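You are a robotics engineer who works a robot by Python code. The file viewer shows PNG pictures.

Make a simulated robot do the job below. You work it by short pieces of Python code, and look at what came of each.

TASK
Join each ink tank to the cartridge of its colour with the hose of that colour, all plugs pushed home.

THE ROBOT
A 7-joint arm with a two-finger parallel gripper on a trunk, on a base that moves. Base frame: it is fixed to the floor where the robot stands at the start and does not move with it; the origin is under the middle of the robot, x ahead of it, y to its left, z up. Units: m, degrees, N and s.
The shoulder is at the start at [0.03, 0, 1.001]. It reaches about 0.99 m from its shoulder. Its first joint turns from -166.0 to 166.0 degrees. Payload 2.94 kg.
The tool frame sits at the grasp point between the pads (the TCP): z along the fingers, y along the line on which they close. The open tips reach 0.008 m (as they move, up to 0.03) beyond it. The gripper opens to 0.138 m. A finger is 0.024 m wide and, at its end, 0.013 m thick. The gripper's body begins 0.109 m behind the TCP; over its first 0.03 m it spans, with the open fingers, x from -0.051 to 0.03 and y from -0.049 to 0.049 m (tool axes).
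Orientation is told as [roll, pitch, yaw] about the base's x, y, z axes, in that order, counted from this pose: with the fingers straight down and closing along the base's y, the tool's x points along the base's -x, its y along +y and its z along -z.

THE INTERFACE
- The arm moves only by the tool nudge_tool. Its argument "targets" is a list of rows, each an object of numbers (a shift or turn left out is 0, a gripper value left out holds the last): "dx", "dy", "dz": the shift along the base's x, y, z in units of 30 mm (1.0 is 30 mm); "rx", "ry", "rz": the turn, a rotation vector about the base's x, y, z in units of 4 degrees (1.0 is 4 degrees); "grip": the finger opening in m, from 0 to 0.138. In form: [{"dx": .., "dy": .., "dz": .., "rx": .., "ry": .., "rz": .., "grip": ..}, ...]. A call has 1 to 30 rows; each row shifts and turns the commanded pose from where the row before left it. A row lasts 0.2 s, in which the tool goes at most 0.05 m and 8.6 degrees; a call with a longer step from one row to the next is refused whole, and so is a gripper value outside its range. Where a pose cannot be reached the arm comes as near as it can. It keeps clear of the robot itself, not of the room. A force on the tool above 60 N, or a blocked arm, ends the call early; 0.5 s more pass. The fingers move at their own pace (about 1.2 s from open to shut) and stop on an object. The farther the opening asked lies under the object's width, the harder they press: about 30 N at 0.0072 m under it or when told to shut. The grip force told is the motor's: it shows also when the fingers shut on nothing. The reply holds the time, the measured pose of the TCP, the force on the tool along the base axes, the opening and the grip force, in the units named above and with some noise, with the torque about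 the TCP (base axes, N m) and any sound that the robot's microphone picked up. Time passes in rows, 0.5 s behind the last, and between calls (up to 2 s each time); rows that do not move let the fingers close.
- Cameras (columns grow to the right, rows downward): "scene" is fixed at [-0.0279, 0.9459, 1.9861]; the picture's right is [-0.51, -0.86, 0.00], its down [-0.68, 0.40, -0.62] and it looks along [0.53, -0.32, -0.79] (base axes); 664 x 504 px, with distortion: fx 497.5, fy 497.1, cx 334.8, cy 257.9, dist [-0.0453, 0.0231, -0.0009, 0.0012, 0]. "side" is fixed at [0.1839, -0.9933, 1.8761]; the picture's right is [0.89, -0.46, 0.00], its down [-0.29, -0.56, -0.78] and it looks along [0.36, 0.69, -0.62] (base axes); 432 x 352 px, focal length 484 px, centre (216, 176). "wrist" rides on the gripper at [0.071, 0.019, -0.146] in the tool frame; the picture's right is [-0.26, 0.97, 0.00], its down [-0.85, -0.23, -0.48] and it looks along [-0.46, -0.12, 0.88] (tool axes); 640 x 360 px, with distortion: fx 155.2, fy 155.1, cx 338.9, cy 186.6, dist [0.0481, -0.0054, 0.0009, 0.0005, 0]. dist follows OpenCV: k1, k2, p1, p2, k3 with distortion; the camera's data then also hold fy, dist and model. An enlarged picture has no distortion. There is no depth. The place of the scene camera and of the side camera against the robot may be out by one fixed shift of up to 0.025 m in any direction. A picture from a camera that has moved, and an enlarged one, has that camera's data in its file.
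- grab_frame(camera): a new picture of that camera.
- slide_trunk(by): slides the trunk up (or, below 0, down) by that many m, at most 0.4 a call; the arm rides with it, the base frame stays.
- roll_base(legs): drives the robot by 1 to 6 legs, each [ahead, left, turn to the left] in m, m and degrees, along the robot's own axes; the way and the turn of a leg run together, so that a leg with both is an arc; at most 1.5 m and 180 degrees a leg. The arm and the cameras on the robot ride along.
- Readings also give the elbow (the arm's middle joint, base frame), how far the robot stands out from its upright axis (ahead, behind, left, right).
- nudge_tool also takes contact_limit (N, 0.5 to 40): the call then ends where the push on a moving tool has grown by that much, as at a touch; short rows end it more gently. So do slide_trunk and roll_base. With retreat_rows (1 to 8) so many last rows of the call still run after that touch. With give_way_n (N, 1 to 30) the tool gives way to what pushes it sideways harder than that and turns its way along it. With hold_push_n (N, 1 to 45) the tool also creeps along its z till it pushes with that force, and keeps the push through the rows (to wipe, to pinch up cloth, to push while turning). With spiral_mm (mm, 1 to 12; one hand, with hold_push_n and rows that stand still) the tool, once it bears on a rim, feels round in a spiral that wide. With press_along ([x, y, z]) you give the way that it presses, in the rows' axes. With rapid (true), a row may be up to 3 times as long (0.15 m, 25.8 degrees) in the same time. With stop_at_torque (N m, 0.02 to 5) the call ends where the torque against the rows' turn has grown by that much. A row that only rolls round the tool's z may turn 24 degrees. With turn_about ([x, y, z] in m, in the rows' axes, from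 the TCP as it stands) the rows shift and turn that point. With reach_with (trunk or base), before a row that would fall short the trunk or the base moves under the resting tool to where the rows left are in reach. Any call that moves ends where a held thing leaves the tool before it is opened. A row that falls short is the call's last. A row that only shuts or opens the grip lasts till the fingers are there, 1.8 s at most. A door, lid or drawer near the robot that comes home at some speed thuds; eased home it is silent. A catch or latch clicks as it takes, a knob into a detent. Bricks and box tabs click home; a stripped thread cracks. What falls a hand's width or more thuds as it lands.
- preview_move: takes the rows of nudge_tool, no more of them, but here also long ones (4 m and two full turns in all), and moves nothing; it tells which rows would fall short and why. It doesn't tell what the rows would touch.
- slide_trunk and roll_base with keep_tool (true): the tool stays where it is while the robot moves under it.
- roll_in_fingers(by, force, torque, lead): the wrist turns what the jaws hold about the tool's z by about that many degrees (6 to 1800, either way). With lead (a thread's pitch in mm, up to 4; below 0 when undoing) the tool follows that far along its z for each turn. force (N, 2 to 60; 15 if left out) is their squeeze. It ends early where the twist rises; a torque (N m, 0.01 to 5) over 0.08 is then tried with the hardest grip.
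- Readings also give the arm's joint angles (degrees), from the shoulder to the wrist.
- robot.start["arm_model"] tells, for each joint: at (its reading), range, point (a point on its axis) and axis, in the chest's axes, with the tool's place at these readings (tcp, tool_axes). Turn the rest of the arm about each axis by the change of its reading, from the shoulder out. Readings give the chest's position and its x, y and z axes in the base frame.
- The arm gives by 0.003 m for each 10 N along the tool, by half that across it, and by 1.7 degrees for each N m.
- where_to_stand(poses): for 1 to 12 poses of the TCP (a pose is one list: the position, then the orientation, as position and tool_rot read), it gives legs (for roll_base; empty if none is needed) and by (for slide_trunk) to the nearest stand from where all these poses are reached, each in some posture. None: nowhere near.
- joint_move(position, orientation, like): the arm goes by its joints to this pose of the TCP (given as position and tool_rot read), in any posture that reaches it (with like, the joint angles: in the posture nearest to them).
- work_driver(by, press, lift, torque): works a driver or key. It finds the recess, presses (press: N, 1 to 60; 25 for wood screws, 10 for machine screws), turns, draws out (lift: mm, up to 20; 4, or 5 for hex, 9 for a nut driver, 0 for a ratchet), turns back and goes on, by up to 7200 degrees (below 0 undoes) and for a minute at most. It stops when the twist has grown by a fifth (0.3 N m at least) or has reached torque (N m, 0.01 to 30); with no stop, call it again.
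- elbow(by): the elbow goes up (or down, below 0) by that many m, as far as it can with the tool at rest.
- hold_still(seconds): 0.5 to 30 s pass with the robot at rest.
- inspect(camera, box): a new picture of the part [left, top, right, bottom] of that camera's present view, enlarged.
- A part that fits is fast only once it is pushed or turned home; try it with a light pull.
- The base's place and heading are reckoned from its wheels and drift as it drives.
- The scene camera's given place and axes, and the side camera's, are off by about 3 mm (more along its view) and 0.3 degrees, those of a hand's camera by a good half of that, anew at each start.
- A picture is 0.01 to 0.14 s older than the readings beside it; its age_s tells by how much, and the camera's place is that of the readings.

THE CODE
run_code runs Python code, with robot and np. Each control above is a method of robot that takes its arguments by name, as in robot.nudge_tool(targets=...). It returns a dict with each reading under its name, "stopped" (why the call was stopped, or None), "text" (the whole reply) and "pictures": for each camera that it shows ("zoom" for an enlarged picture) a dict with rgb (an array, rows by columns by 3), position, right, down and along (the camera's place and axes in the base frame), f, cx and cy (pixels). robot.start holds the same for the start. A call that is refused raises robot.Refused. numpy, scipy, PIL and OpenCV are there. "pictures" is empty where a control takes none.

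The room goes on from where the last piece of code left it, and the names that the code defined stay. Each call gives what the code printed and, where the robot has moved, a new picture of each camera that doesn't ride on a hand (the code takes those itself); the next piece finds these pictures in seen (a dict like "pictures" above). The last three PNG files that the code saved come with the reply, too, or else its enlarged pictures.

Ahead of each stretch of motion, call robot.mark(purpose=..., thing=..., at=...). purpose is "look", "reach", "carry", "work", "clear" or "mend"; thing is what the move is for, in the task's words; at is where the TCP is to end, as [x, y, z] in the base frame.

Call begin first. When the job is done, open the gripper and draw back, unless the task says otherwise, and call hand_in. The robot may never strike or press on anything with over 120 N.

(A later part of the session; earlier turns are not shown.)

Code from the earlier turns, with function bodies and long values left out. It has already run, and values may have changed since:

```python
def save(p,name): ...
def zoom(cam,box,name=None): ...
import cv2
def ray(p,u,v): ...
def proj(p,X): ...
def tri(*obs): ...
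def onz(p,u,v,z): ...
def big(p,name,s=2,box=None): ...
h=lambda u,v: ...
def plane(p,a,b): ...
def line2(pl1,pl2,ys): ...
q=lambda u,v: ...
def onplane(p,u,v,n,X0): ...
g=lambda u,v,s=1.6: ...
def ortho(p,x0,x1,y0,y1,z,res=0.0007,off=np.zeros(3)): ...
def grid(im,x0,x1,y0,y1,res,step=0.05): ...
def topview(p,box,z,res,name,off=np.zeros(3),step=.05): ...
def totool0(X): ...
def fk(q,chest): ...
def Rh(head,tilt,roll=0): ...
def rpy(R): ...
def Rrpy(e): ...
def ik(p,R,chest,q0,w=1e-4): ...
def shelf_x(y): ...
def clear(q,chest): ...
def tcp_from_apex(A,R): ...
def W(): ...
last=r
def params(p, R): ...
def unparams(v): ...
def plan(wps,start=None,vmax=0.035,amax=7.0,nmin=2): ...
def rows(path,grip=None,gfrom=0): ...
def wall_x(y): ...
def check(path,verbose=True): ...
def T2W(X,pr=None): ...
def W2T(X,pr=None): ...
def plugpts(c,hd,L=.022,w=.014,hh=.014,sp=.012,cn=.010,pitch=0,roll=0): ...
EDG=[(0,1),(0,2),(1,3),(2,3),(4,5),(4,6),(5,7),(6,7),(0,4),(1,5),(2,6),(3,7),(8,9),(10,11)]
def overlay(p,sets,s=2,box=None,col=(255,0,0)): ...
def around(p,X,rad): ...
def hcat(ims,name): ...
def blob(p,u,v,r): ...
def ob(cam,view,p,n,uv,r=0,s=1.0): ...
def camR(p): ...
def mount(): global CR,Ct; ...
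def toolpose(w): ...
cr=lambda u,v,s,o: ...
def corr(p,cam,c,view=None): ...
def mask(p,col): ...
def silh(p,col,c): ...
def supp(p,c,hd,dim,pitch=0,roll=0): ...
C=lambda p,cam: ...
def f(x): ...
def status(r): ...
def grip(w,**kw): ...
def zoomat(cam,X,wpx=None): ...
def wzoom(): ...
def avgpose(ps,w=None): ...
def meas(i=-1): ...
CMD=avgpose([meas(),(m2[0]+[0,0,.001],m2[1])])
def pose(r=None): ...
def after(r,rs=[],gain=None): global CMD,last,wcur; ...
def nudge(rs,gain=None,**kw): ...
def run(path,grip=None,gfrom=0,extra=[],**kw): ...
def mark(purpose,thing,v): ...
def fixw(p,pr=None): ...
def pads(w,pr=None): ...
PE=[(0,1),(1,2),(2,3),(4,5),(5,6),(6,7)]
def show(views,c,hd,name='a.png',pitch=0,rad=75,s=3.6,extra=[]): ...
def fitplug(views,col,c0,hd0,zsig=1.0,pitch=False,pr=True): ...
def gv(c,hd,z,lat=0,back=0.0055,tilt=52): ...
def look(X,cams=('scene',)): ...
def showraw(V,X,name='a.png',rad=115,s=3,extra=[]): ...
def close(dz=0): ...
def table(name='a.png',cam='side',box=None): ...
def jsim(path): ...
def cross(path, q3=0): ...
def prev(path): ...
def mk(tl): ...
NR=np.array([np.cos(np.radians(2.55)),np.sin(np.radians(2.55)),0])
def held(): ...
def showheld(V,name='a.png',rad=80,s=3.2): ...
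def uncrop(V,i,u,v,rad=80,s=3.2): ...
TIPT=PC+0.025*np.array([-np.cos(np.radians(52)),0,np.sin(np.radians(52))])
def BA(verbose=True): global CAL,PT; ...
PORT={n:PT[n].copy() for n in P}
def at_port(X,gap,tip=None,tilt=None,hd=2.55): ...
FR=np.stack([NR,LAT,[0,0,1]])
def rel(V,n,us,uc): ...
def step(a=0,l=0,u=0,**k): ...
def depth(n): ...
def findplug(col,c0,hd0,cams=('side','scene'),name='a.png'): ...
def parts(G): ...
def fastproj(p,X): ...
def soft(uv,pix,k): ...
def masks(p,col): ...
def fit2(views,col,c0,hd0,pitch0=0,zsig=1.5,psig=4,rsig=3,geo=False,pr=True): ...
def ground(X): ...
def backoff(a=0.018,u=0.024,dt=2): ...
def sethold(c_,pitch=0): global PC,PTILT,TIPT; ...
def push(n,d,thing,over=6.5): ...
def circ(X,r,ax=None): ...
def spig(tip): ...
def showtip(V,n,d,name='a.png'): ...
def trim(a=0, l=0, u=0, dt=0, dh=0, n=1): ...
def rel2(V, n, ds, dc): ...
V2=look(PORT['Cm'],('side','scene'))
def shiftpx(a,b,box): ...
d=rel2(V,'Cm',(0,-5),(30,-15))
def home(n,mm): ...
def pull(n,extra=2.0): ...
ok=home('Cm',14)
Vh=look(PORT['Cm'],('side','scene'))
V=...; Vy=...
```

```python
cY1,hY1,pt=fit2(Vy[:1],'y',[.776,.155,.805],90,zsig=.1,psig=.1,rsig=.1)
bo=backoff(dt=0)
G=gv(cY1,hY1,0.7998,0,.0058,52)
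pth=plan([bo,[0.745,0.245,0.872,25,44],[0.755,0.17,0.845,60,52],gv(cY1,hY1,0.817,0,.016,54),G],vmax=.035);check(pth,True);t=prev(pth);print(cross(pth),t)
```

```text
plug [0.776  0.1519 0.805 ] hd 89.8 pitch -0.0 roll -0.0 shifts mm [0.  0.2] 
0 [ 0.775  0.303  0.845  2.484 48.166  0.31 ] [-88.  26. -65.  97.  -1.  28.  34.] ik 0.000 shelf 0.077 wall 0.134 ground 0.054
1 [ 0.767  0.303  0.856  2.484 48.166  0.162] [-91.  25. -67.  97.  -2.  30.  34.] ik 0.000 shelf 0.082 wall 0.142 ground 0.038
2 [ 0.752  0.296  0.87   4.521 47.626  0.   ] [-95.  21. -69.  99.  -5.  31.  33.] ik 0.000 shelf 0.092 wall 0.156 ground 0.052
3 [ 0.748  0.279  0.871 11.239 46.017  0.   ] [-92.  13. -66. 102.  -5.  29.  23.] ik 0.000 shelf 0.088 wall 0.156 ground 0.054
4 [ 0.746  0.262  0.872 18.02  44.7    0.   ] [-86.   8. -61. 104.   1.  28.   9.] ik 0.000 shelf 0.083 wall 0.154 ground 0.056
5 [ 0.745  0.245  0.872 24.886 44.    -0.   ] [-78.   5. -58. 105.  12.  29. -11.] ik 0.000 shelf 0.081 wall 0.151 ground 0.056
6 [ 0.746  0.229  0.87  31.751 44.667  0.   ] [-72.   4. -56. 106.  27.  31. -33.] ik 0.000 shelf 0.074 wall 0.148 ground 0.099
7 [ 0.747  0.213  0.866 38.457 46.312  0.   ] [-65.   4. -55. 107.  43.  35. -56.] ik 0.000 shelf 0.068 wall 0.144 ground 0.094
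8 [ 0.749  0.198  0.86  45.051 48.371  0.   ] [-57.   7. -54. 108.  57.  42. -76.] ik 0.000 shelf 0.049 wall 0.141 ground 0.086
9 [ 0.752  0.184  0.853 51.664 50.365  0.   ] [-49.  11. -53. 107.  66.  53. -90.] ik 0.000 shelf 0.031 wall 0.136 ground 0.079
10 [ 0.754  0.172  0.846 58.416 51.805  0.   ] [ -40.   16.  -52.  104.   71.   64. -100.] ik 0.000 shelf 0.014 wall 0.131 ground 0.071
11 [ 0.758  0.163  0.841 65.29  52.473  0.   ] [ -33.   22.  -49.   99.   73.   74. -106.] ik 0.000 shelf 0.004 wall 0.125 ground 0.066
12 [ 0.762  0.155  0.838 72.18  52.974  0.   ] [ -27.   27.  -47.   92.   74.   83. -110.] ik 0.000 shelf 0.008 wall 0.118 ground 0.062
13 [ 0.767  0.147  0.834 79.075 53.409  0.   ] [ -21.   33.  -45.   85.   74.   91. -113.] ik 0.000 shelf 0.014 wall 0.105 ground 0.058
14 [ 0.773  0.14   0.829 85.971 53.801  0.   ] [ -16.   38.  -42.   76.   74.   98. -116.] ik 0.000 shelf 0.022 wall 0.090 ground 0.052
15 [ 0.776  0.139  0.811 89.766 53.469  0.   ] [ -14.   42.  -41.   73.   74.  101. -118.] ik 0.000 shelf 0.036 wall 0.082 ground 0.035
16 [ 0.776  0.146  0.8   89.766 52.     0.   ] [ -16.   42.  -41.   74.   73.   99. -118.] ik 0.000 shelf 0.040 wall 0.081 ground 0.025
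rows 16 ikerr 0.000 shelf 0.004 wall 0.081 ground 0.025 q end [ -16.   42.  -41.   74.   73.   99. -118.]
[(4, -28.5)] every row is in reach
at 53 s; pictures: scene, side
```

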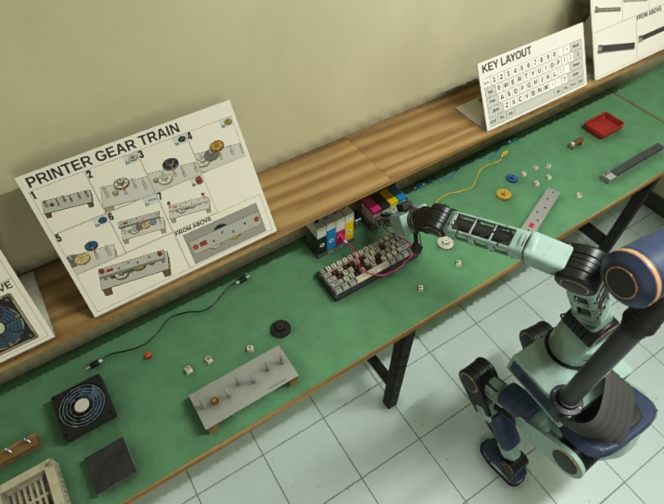

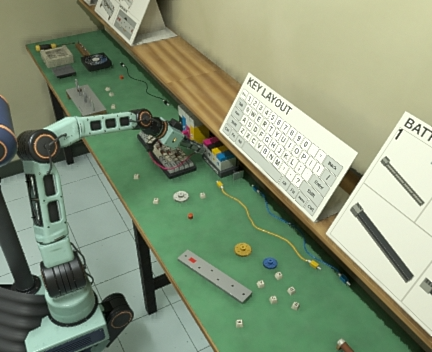

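```python
def go(pth,purpose,thing,grip=None,gfrom=0,minshelf=0.008):
    check(pth,False);t=prev(pth);print(t);assert t.startswith('every')
    Q=jsim(pth);assert min(clear(q_,np.array(last['chest position'])) for q_ in Q)>minshelf
    mark(purpose,thing,params(*pth[-1]));return run(pth,grip,gfrom)
def release(thing,w=0.023):
    mark('clear',thing,backoff());nudge([{'grip':w}],gain=0.3)
release('magenta hose, plug in the cartridge')
pth=plan([backoff(dt=0),[0.745,0.245,0.868,25,46],[0.755,0.17,0.838,60,55],gv(cY1,hY1,0.817,0,.016,55),G],vmax=.035)
go(pth,'reach','yellow hose, near plug')
V=look(cY1,('side','scene'));showraw(V,cY1,rad=90,s=2.8,extra=[(plugpts(cY1,hY1,.024,.013,.013),EDG),(pads(.023),PE)]);table('b.png','scene');
```

```text
t 54.0 stopped None | apex [ 0.7751  0.3035  0.8442  2.5126 48.2363  0.2382] | F [-0.4, 0.1, -0.6] T [-0.01, -0.02, 0.02] w 0.0233 gf 0.0
   q [-88.9  26.3 -65.   97.4  -1.1  27.6  33.9] chest [0.1704 0.0011 0.8114] shelf clr 0.081
   >> mean force: [1.06, 0.11, 0.35]
   meas-cmd mm [ 0.4  0.7 -1.6] deg [ 0.1   0.23 -0.24]
rows 16 ikerr 0.000 shelf 0.020 wall 0.081 ground 0.025 q end [ -17.   43.  -44.   74.   75.  100. -119.]
every row is in reach
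t 58.3 stopped None | apex [ 0.776   0.1463  0.7998 89.7803 51.9765 -0.0604] | F [-0.3, -0.6, -0.2] T [-0.03, 0.0, 0.01] w 0.0233 gf 0.1
   q [ -18.2   42.8  -45.1   74.5   75.6  100.1 -119.3] chest [ 0.1721 -0.0001  0.812 ] shelf clr 0.040
   meas-cmd mm [ 0.2  1.1 -0.2] deg [ 0.07 -0.12 -0.3 ]
at 58 s; pictures: scene, side, a.png, b.png
```

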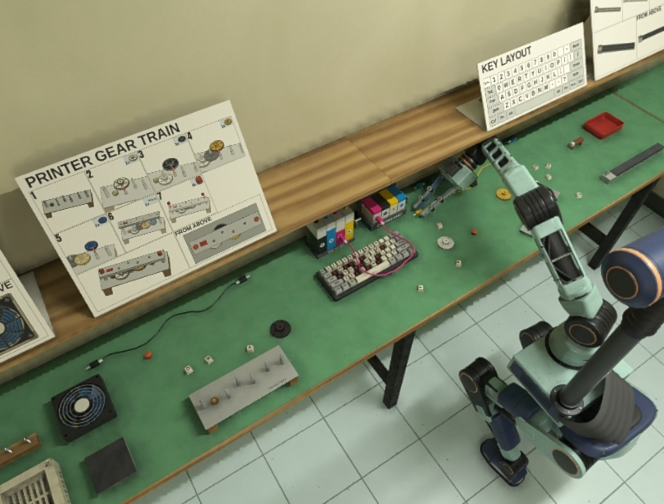

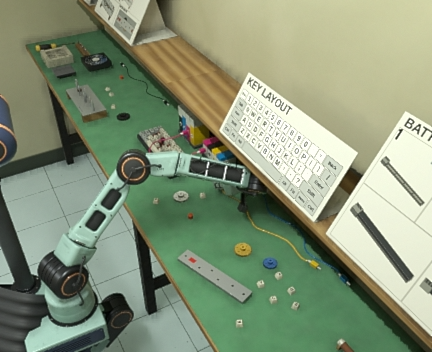

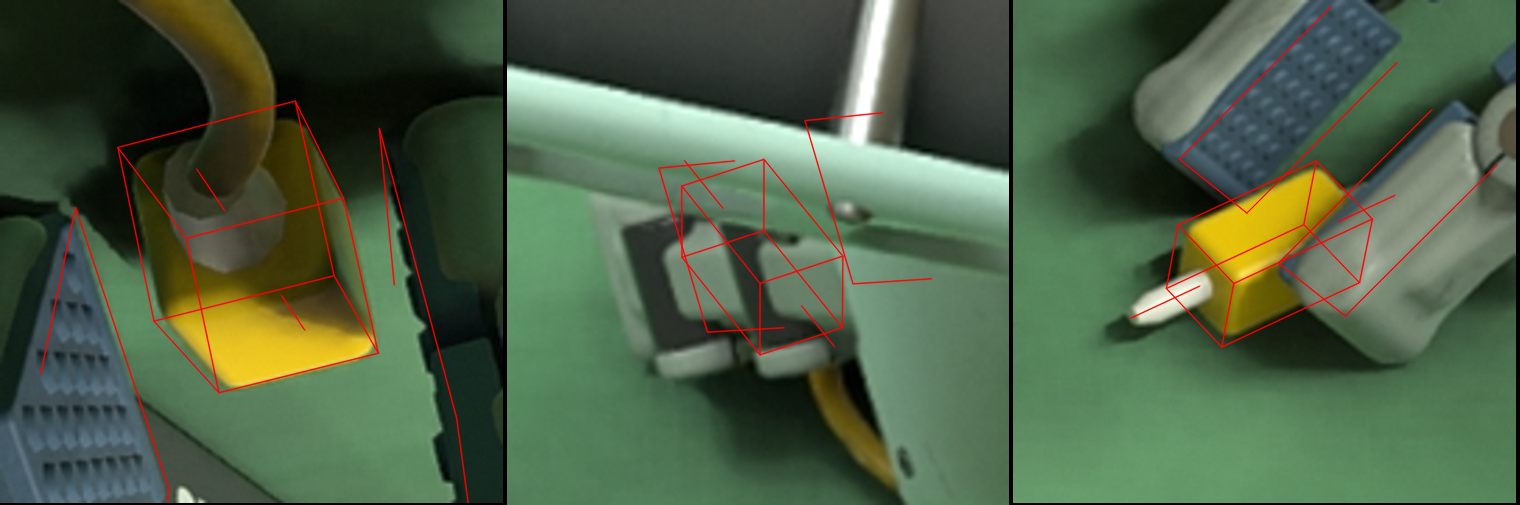

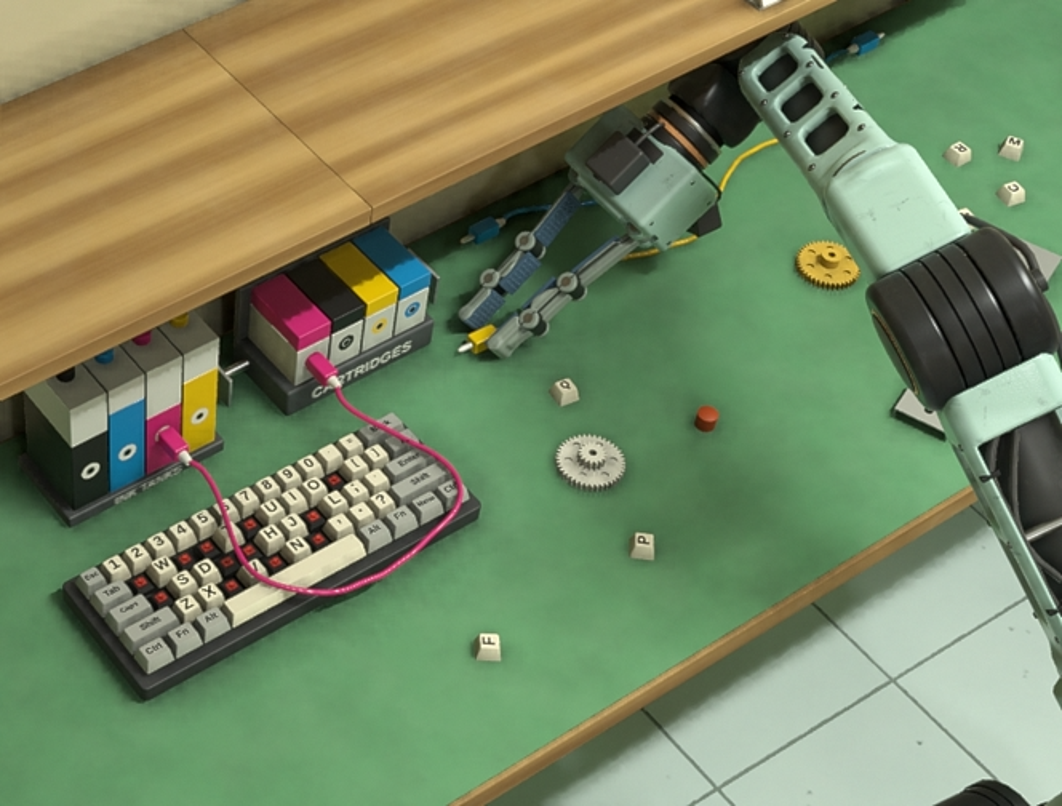

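```python
close()
assert 0.0115<last['width']<0.0145
sethold(cY1+[0,-.0004,0],-0.5)
XP=PORT['Ty']+[0.0,-0.001,0]
pth=plan([[0.773,0.155,0.828,88,58],[0.762,0.22,0.882,68,65],[0.76,0.32,0.905,44,59],[0.746,0.395,0.885,17,51],at_port(XP+[0,0,.006],0.014),at_port(XP,0.0035)],vmax=.03,amax=6.5)
go(pth,'carry','yellow hose, plug to the yellow tank')
V=look(PORT['Ty'],('side','scene'));showtip(V,'Ty',[-3,0,0]);big(V[0],'b.png',1.6);table('c.png',box=[120,90,340,269]);
```

```text
t 59.1 stopped None | apex [ 0.7763  0.1465  0.7997 89.7846 51.9492 -0.1019] | F [0.4, -0.6, 1.6] T [0.02, 0.01, -0.04] w 0.0129 gf 29.7
   q [ -18.    42.9  -45.    74.3   75.6  100.1 -119.3] chest [ 0.1721 -0.0001  0.812 ] shelf clr 0.040
   >> mean force: [-0.07, -0.21, 0.7]
   meas-cmd mm [ 1.4  0.6 -0.2] deg [ 0.02 -0.14 -0.21]
PC [0.0047 0.     0.0302] PTILT 52.44915516306997 TIP [-0.0103  0.      0.0498]
rows 17 ikerr 0.000 shelf 0.014 wall 0.081 ground 0.023 q end [-99.  53. -86.  88.  40.  37.  17.]
every row is in reach
t 63.0 stopped None | apex [ 0.7584  0.4072  0.8437  2.5803 52.5308  0.0027] | F [-0.1, -0.6, 1.1] T [-0.01, -0.01, 0.02] w 0.0129 gf 29.8
   q [-98.4  49.  -81.3  87.8  29.8  34.2  23.6] chest [0.1724 0.001  0.8111] shelf clr 0.118
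   meas-cmd mm [ 0.7  1.6 -0.2] deg [0.15 0.41 0.01]
at 63 s; pictures: scene, side, a.png, b.png, c.png
```

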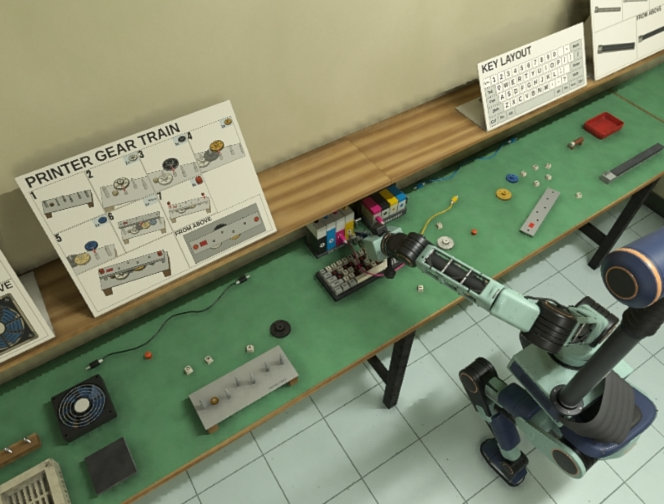

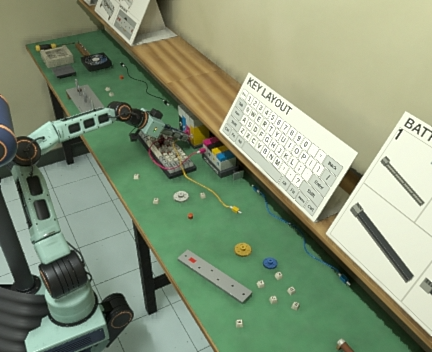

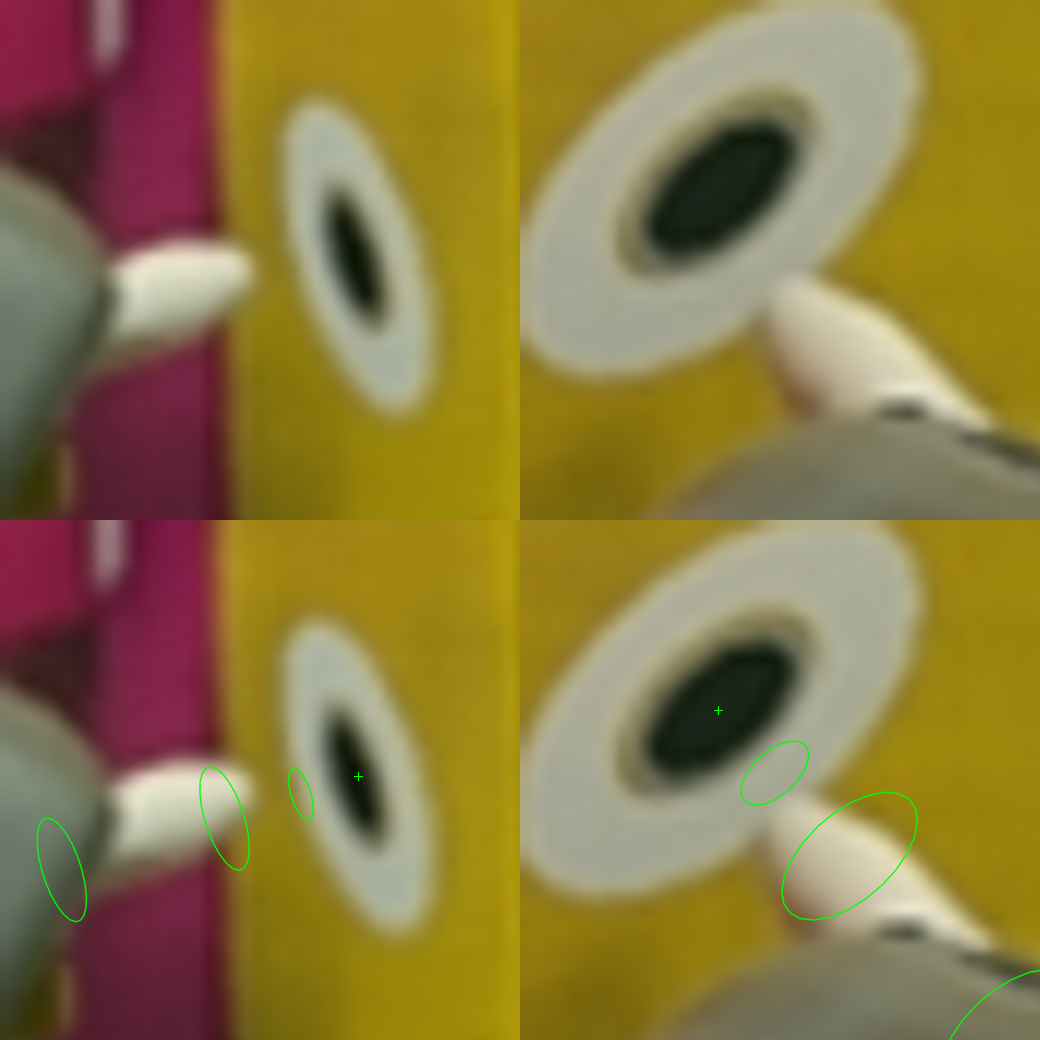

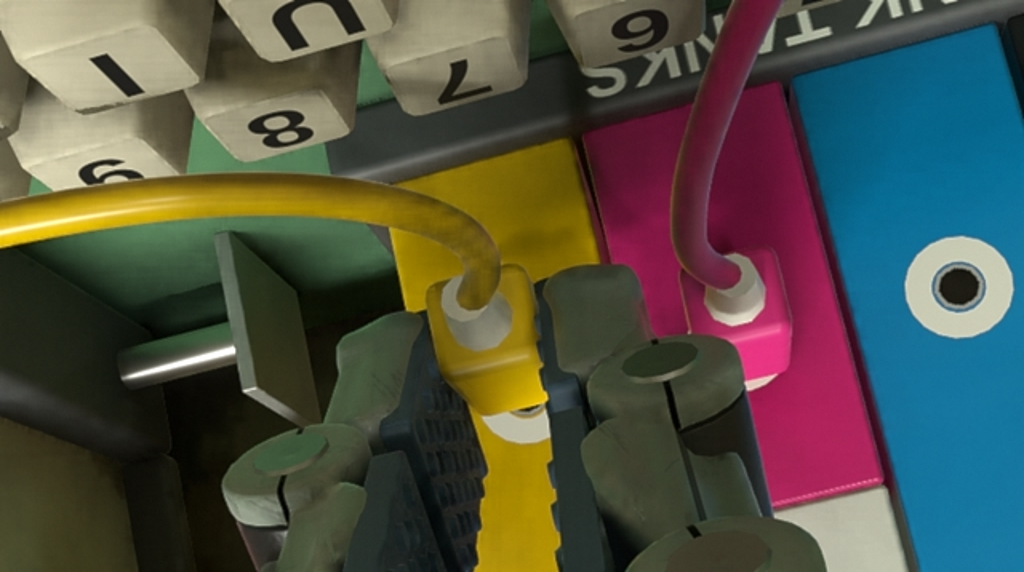

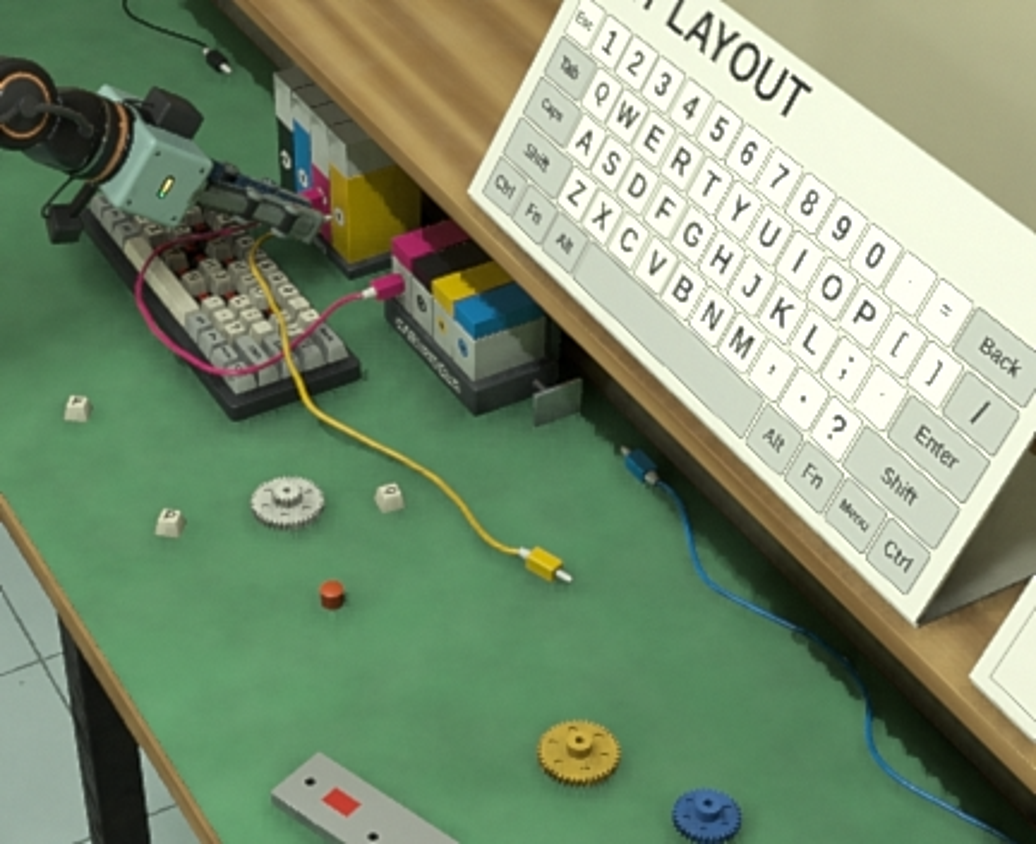

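```python
V2=look(PORT['Ty'],('side','scene'))
print('settle shift px',shiftpx(V[0],V2[0],[500,60,640,300]))
d=rel2(V,'Ty',(-115,15),(70,120))
showtip(V2,'Ty',d)
def wport(p,n,uv,ref):
    X=onplane(p,*uv,NR,PORT[n]);return FR@(T2W(TIPT)[0]-(X+PORT[ref]-PORT[n]))*1000
uv=blob(V2[0],*g(959,286),14);print(uv,'wrist says',wport(V2[0],'Tc',uv,'Ty'))
```

```text
settle shift px [-0.01 -0.01]
tip rel port mm [-5.41  1.14  0.33] miss 0.02
(np.float64(598.9021066625761), np.float64(178.8928772306591)) wrist says [-3.3901  0.8832 -0.5264]
at 63 s; pictures: a.png
```

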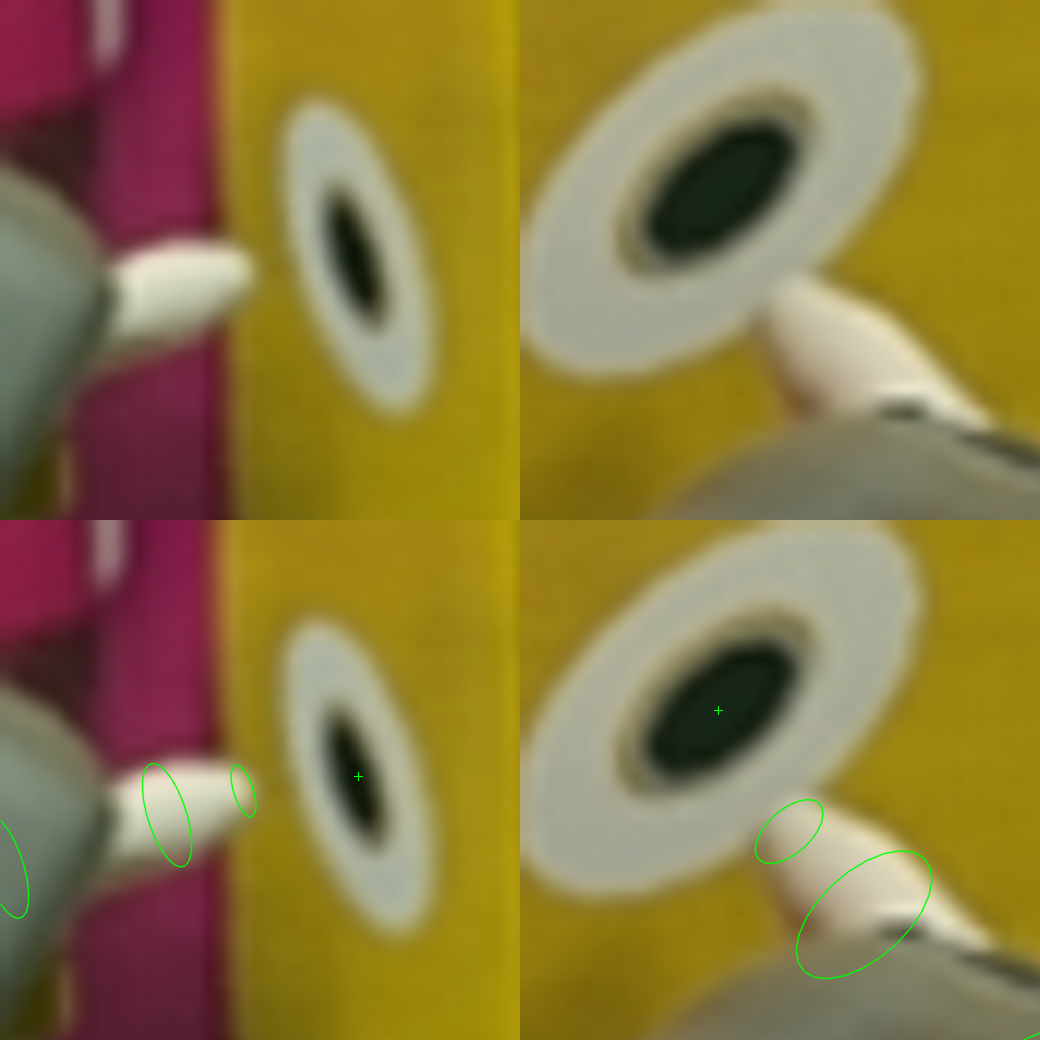

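```python
mark('work','yellow hose, plug into the yellow tank',at_port(PORT['Ty'],-0.013))
nudge([step(2,-.7,-.2),step(2)],gain=0)
V=look(PORT['Ty'],('side','scene'));showtip(V,'Ty',d+[4,-.7,-.2])
uv=blob(V[0],*proj(V[0],PORT['Tc']),18);print(uv,'wrist says',wport(V[0],'Tc',uv,'Ty'))
```

```text
t 63.6 stopped None | apex [ 0.7624  0.4067  0.8435  2.5803 52.5308  0.0027] | F [0.0, 0.1, -0.6] T [0.04, 0.03, 0.04] w 0.0129 gf 29.8
   q [-97.8  48.9 -80.9  87.5  29.8  34.1  23.3] chest [0.1724 0.001  0.8111] shelf clr 0.115
   meas-cmd mm [-0.3  0.4  0.4] deg [ 0.15  0.21 -0.06]
(np.float64(602.0729717247395), np.float64(174.8562759788577)) wrist says [ 0.6099  0.7929 -0.8111]
at 64 s; pictures: scene, side, a.png
```

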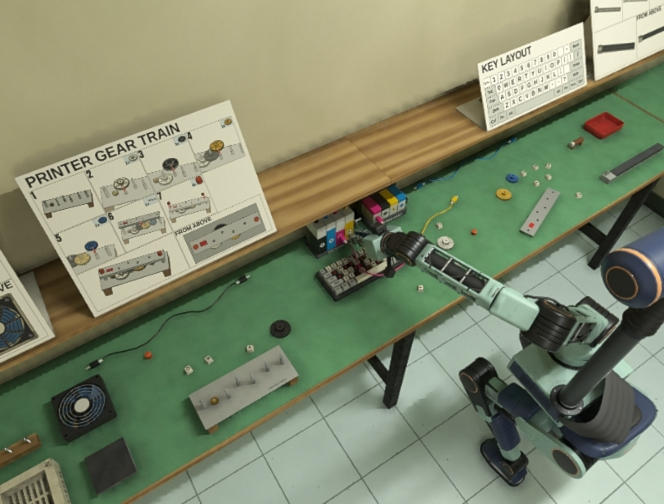

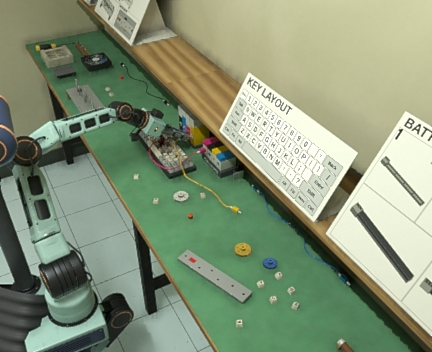

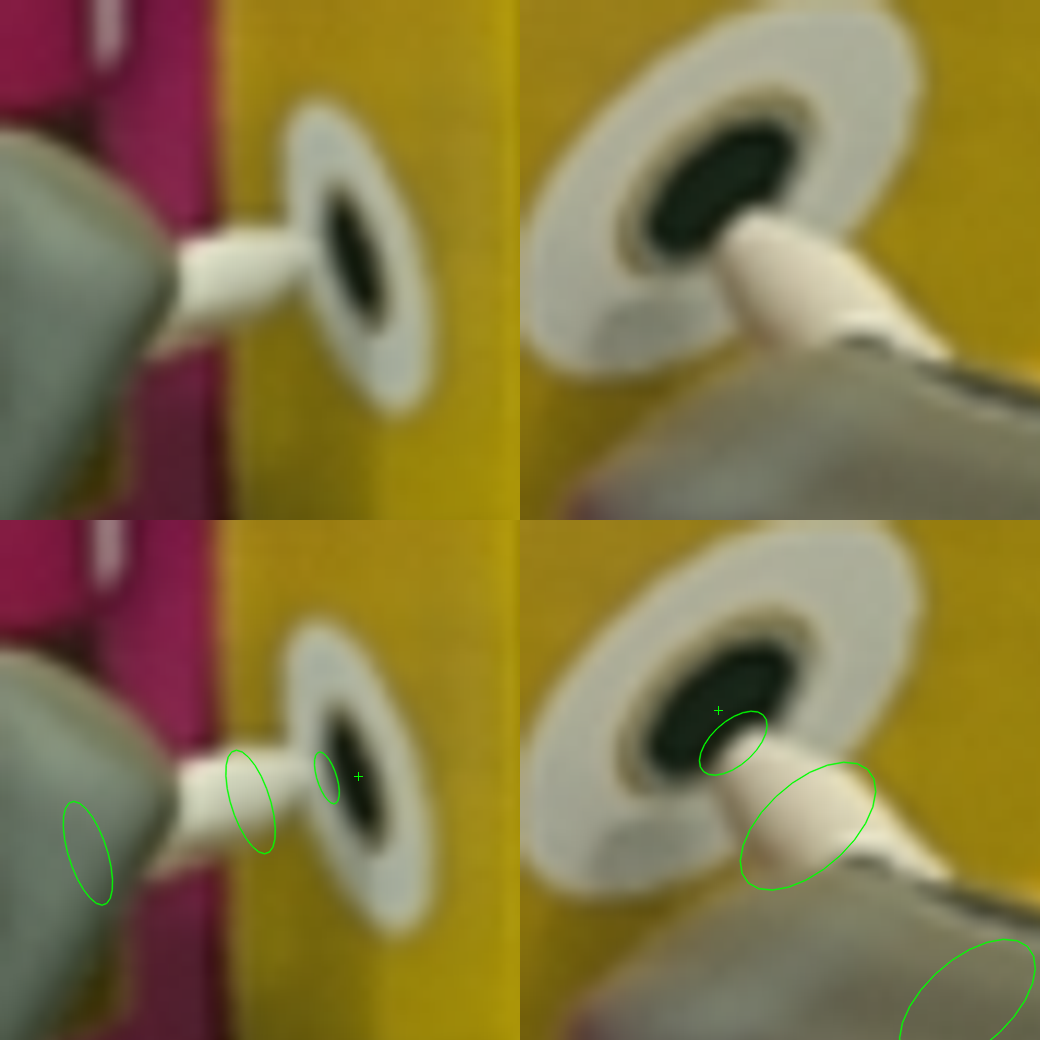

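```python
def insert(n,d,thing):
    mark('work',thing,at_port(PORT[n],-0.013))
    a0=max(0,min(1.5,-d[0]-1));tot=-d[0]+5.6-a0;k=int(round(tot/1.4))
    nudge([step(a0,-d[1],-d[2])]+[step(tot/k)]*k,contact_limit=10,gain=None);depth(n)
    F=-(FR@np.array(last['force']))[0]
    if last['stopped'] or F>7: print('NOT ENTERED');return False
    if not home(n,14): print('NO SNAP');return False
    pull(n);return True
ok=insert('Ty',[-2.3,.4,0],'yellow hose, plug into the yellow tank')
V=look(PORT['Ty'],('side','scene'));showraw(V,PORT['Ty'],'a.png',rad=75,s=3.3)
a=zoom('side',[120,100,320,263]);topview(C(a,'side'),(0.58,0.93,-0.1,0.58),0.804,0.0006,'b.png')
```

```text
t 65.2 stopped None | apex [ 0.7703  0.4066  0.8435  2.5803 52.5308  0.0027] | F [-4.2, 0.3, 1.1] T [0.0, 0.08, -0.03] w 0.0129 gf 30.1
   q [-96.1  48.9 -79.9  86.1  29.9  34.8  23. ] chest [0.1722 0.001  0.8111] shelf clr 0.107
   meas-cmd mm [-1.9  0.9  0.3] deg [ 0.12 -0.06 -0.08]
   tip meas [ 6.7 -0.7  0.1] cmd [ 8.5 -1.8 -0.2] F(port axes) [-4.2  0.5  1.1]
t 66.9 stopped None | apex [ 0.7843  0.4072  0.8435  2.5803 52.5308  0.0027] | F [-18.3, -1.4, 0.2] T [-0.05, 0.28, -0.1] w 0.0129 gf 29.6
   q [-93.8  49.1 -78.7  84.   30.1  35.8  22.8] chest [0.1707 0.0008 0.8126] shelf clr 0.098
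   >> heard: snap
   meas-cmd mm [-7.6  0.2 -0.6] deg [-0.   -0.55 -0.19]
   tip meas [15.  -1.2 -1.1] cmd [22.5 -1.8 -0.2] F(port axes) [-18.3  -0.6   0.2]
t 68.1 stopped None | apex [ 0.7749  0.4068  0.8435  2.5803 52.5308  0.0027] | F [2.6, 2.0, -0.2] T [0.04, -0.05, 0.06] w 0.0129 gf 30.4
   q [-94.7  49.  -79.1  85.1  29.9  34.5  22.9] chest [0.1707 0.0007 0.8124] shelf clr 0.102
   >> mean force: [1.19, 2.38, -0.5]
   meas-cmd mm [ 1.1  1.  -0.8] deg [ 0.15  0.03 -0.02]
   tip meas [14.3 -0.7 -1. ] cmd [13.2 -1.8 -0.2] F(port axes) [ 1.3  2.3 -0.5]
at 68 s; pictures: scene, side, a.png, b.png
```

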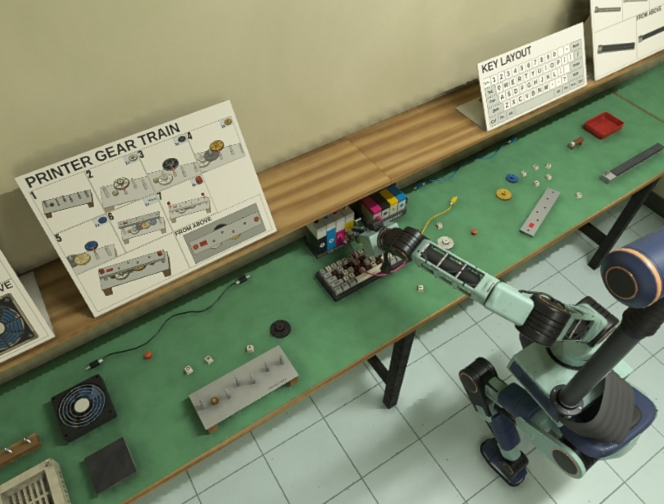

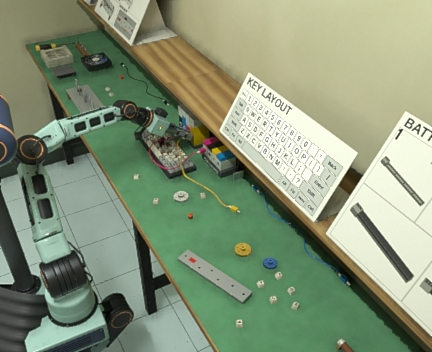

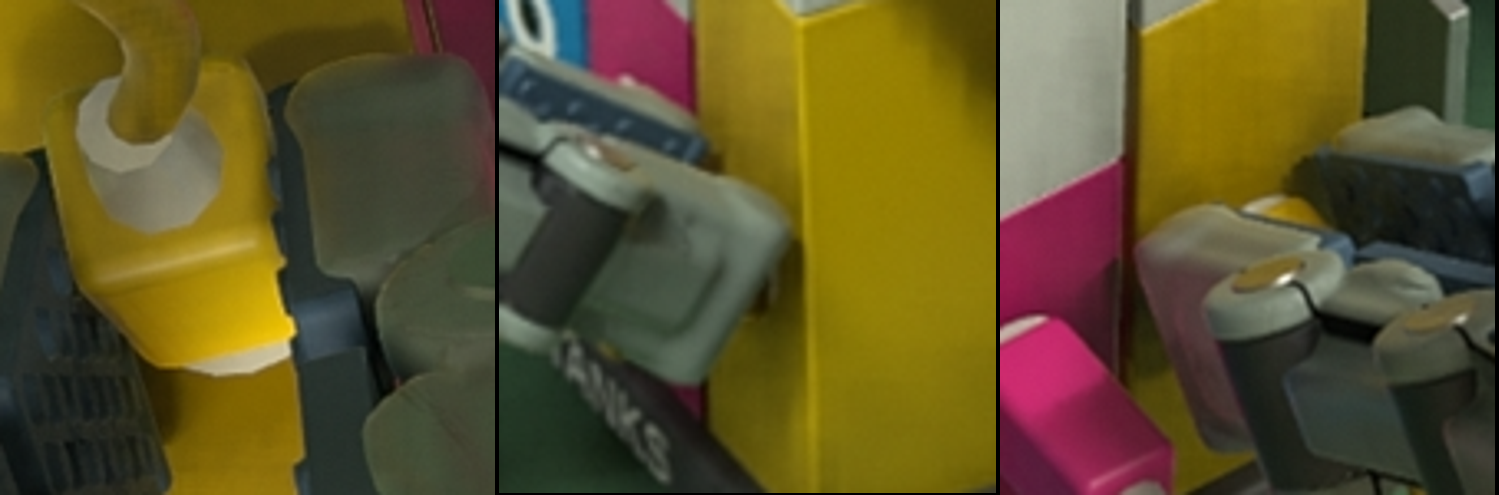

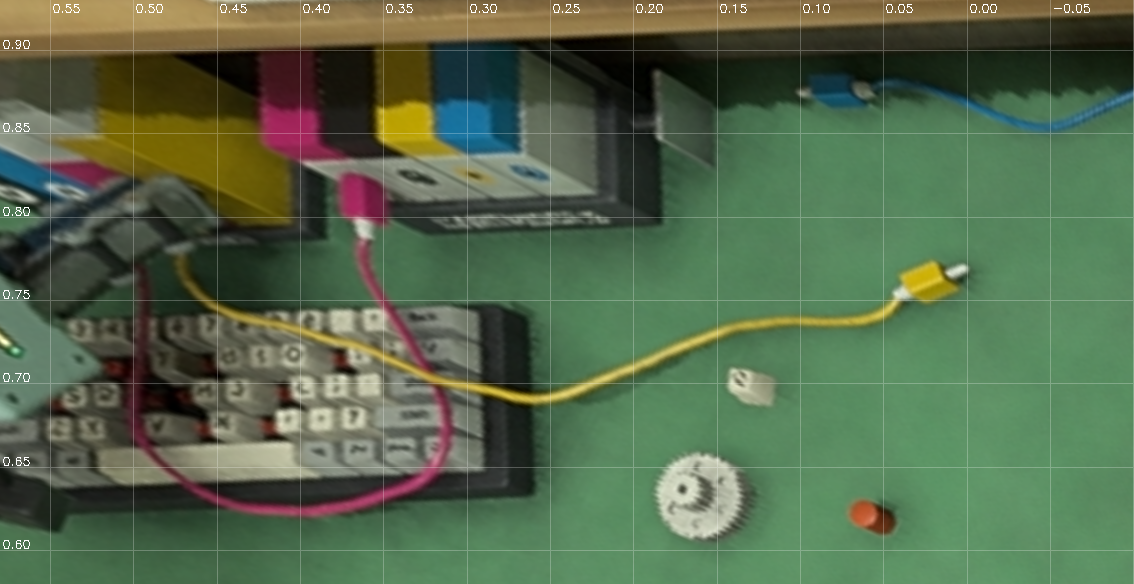

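```python
Vy=[C(zoomat(k,[.76,.022,.805]),k) for k in('side','scene')];cY2,hY2,pY2=fit2(Vy,'y',[.76,.022,.805],-68);show(Vy,cY2,hY2,'c.png',pitch=pY2,rad=90,s=3.2)
assert abs(pY2)<5 and abs(hY2+68)<10 and np.linalg.norm(cY2-[.76,.022,.805])<.006
G=gv(cY2,hY2,0.7998,0,.0064,49)
release('yellow hose, plug in the tank',0.0195)
pth=plan([backoff(),[0.748,0.31,0.888,-20,54],[0.745,0.13,0.85,-52,53],gv(cY2,hY2,0.816,0,.015,51),G],vmax=.035)
go(pth,'reach','yellow hose, second plug',0.023,3)
V=look(cY2,('side','scene'));showraw(V,cY2,rad=90,s=2.8,extra=[(plugpts(cY2,hY2,.024,.013,.013),EDG),(pads(.023),PE)]);table('b.png','scene');
```

```text
plug [0.7607 0.0205 0.805 ] hd -67.2 pitch -0.4 roll 0.2 shifts mm [-0.1  0.1 -0.  -0.1] 
t 69.1 stopped None | apex [ 0.7753  0.4071  0.8433  2.6188 52.5336 -0.0097] | F [0.2, -0.2, 0.0] T [0.01, 0.02, -0.01] w 0.019 gf 0.0
   q [-94.6  49.  -79.1  84.9  29.9  34.6  22.9] chest [0.1704 0.0005 0.8124] shelf clr 0.102
   >> mean force: [-0.06, 0.22, -0.13]
   meas-cmd mm [ 1.1  0.8 -0.8] deg [ 0.13  0.01 -0.04]
rows 15 ikerr 0.000 shelf 0.032 wall 0.126 ground 0.026 q end [-72.  66. -94.  88.  26.  65.  58.]
every row is in reach
t 72.6 stopped None | apex [  0.7583   0.027    0.7999 -67.2185  48.9699   0.0009] | F [-0.5, 0.1, 1.1] T [0.03, 0.03, -0.05] w 0.0228 gf 0.0
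   q [-72.6  65.6 -94.2  87.2  25.8  65.4  58.2] chest [0.1704 0.0004 0.8125] shelf clr 0.040
   meas-cmd mm [0.5 2.8 0.4] deg [-0.22 -0.15  0.  ]
at 73 s; pictures: scene, side, c.png, a.png, b.png
```

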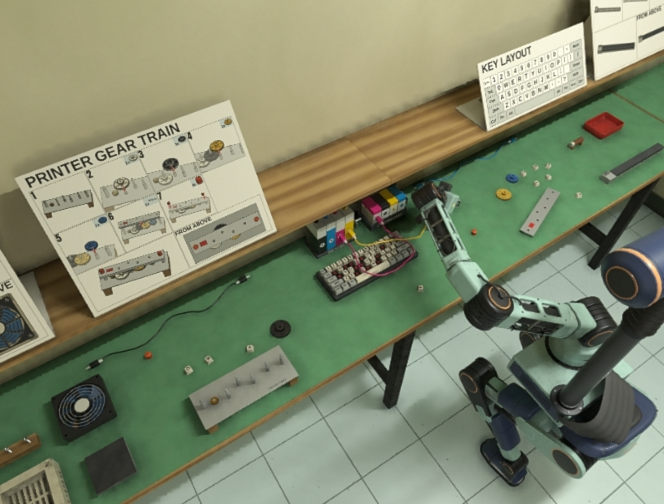

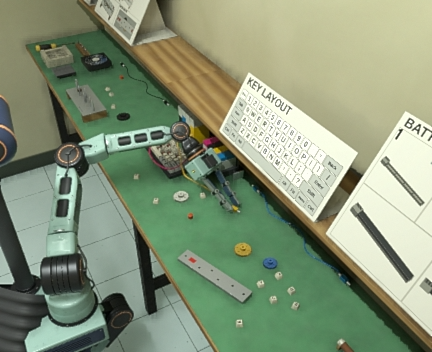

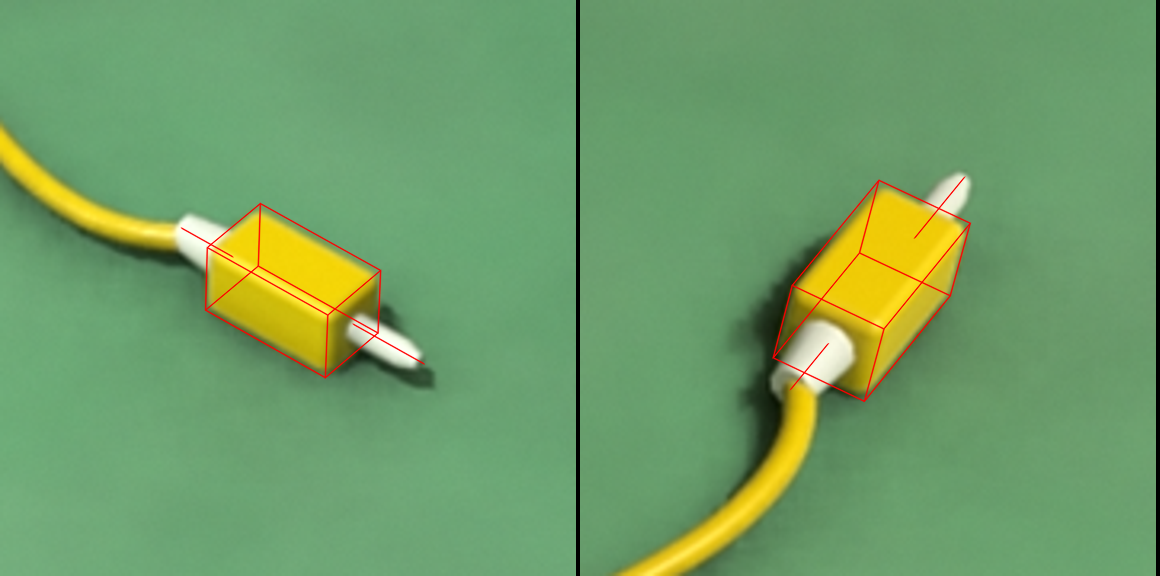

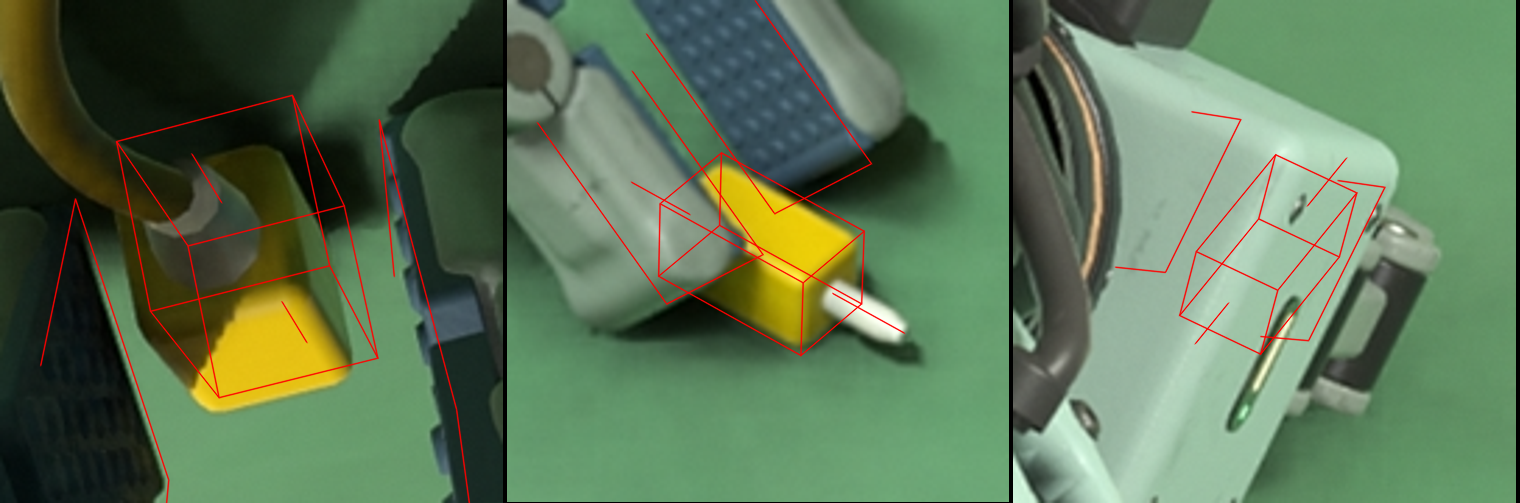

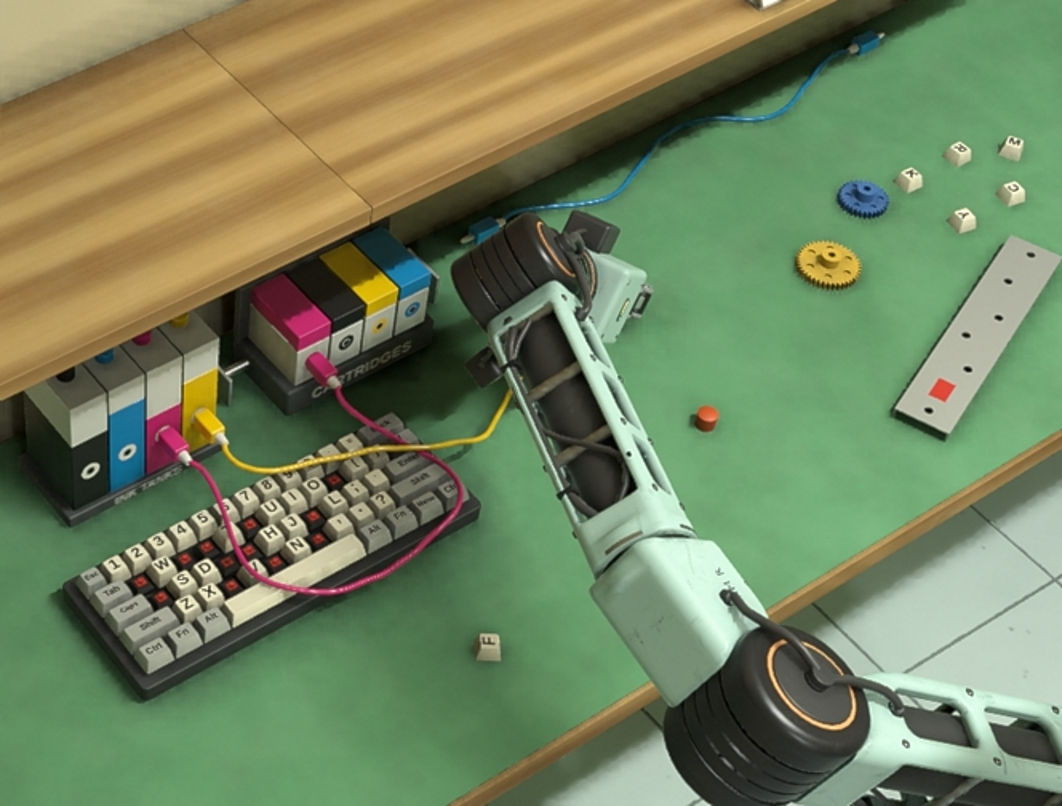

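```python
def close(dz=0,fw=0,lat=0):
    hd=np.radians(params(*CMD)[3]);dx=fw*np.cos(hd)-lat*np.sin(hd);dy=fw*np.sin(hd)+lat*np.cos(hd)
    nudge(([{'dx':float(dx/.03),'dy':float(dy/.03),'dz':dz/0.03}] if(dz or fw or lat) else [])+[{'grip':0.0}])
    assert 0.0115<last['width']<0.0145
close(0.0002,0.002,-0.0005)
sethold(cY2+[.0008,-.002,0.0003],-0.4)
Vg=look(cY2,('side','scene'))
XP=PORT['Cy']+[0.0,-0.0015,0]
pth=plan([[0.758,0.03,0.828,-66,53],[0.755,0.07,0.882,-52,56],[0.745,0.17,0.892,-18,53],at_port(XP+[0,0,.008],0.016),at_port(XP,0.0035)],vmax=.03)
go(pth,'carry','yellow hose, plug to the yellow cartridge')
V=look(PORT['Cy'],('side','scene'));showtip(V,'Cy',[-3,0,0]);big(V[0],'b.png',1.6);table('c.png',box=[100,90,280,237]);
```

```text
t 73.5 stopped None | apex [  0.7586   0.0252   0.8    -67.2347  48.9494   0.0223] | F [-0.1, -0.9, -0.4] T [0.0, 0.01, 0.01] w 0.013 gf 30.4
   q [-72.7  65.5 -94.2  87.7  25.8  64.9  57.9] chest [0.1704 0.0005 0.8125] shelf clr 0.041
   meas-cmd mm [-0.2  1.5 -0.3] deg [-0.08 -0.1   0.11]
PC [0.0032 0.     0.0316] PTILT 49.3493885049802 TIP [-0.0129  0.      0.0503]
rows 14 ikerr 0.000 shelf 0.031 wall 0.126 ground 0.025 q end [-100.   27.  -84.  108.   21.   23.   10.]
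every row is in reach
t 77.1 stopped None | apex [ 0.7625  0.2378  0.8436  2.5453 49.3568  0.0354] | F [-0.5, 0.3, 0.4] T [0.01, -0.03, 0.02] w 0.013 gf 29.6
   q [-101.7   29.8  -87.7  108.2   28.4   23.8    3.8] chest [0.1704 0.0005 0.812 ] shelf clr 0.114
   meas-cmd mm [-1.1 -1.7  1. ] deg [-0.02  0.04  0.18]
at 77 s; pictures: scene, side, a.png, b.png, c.png
```

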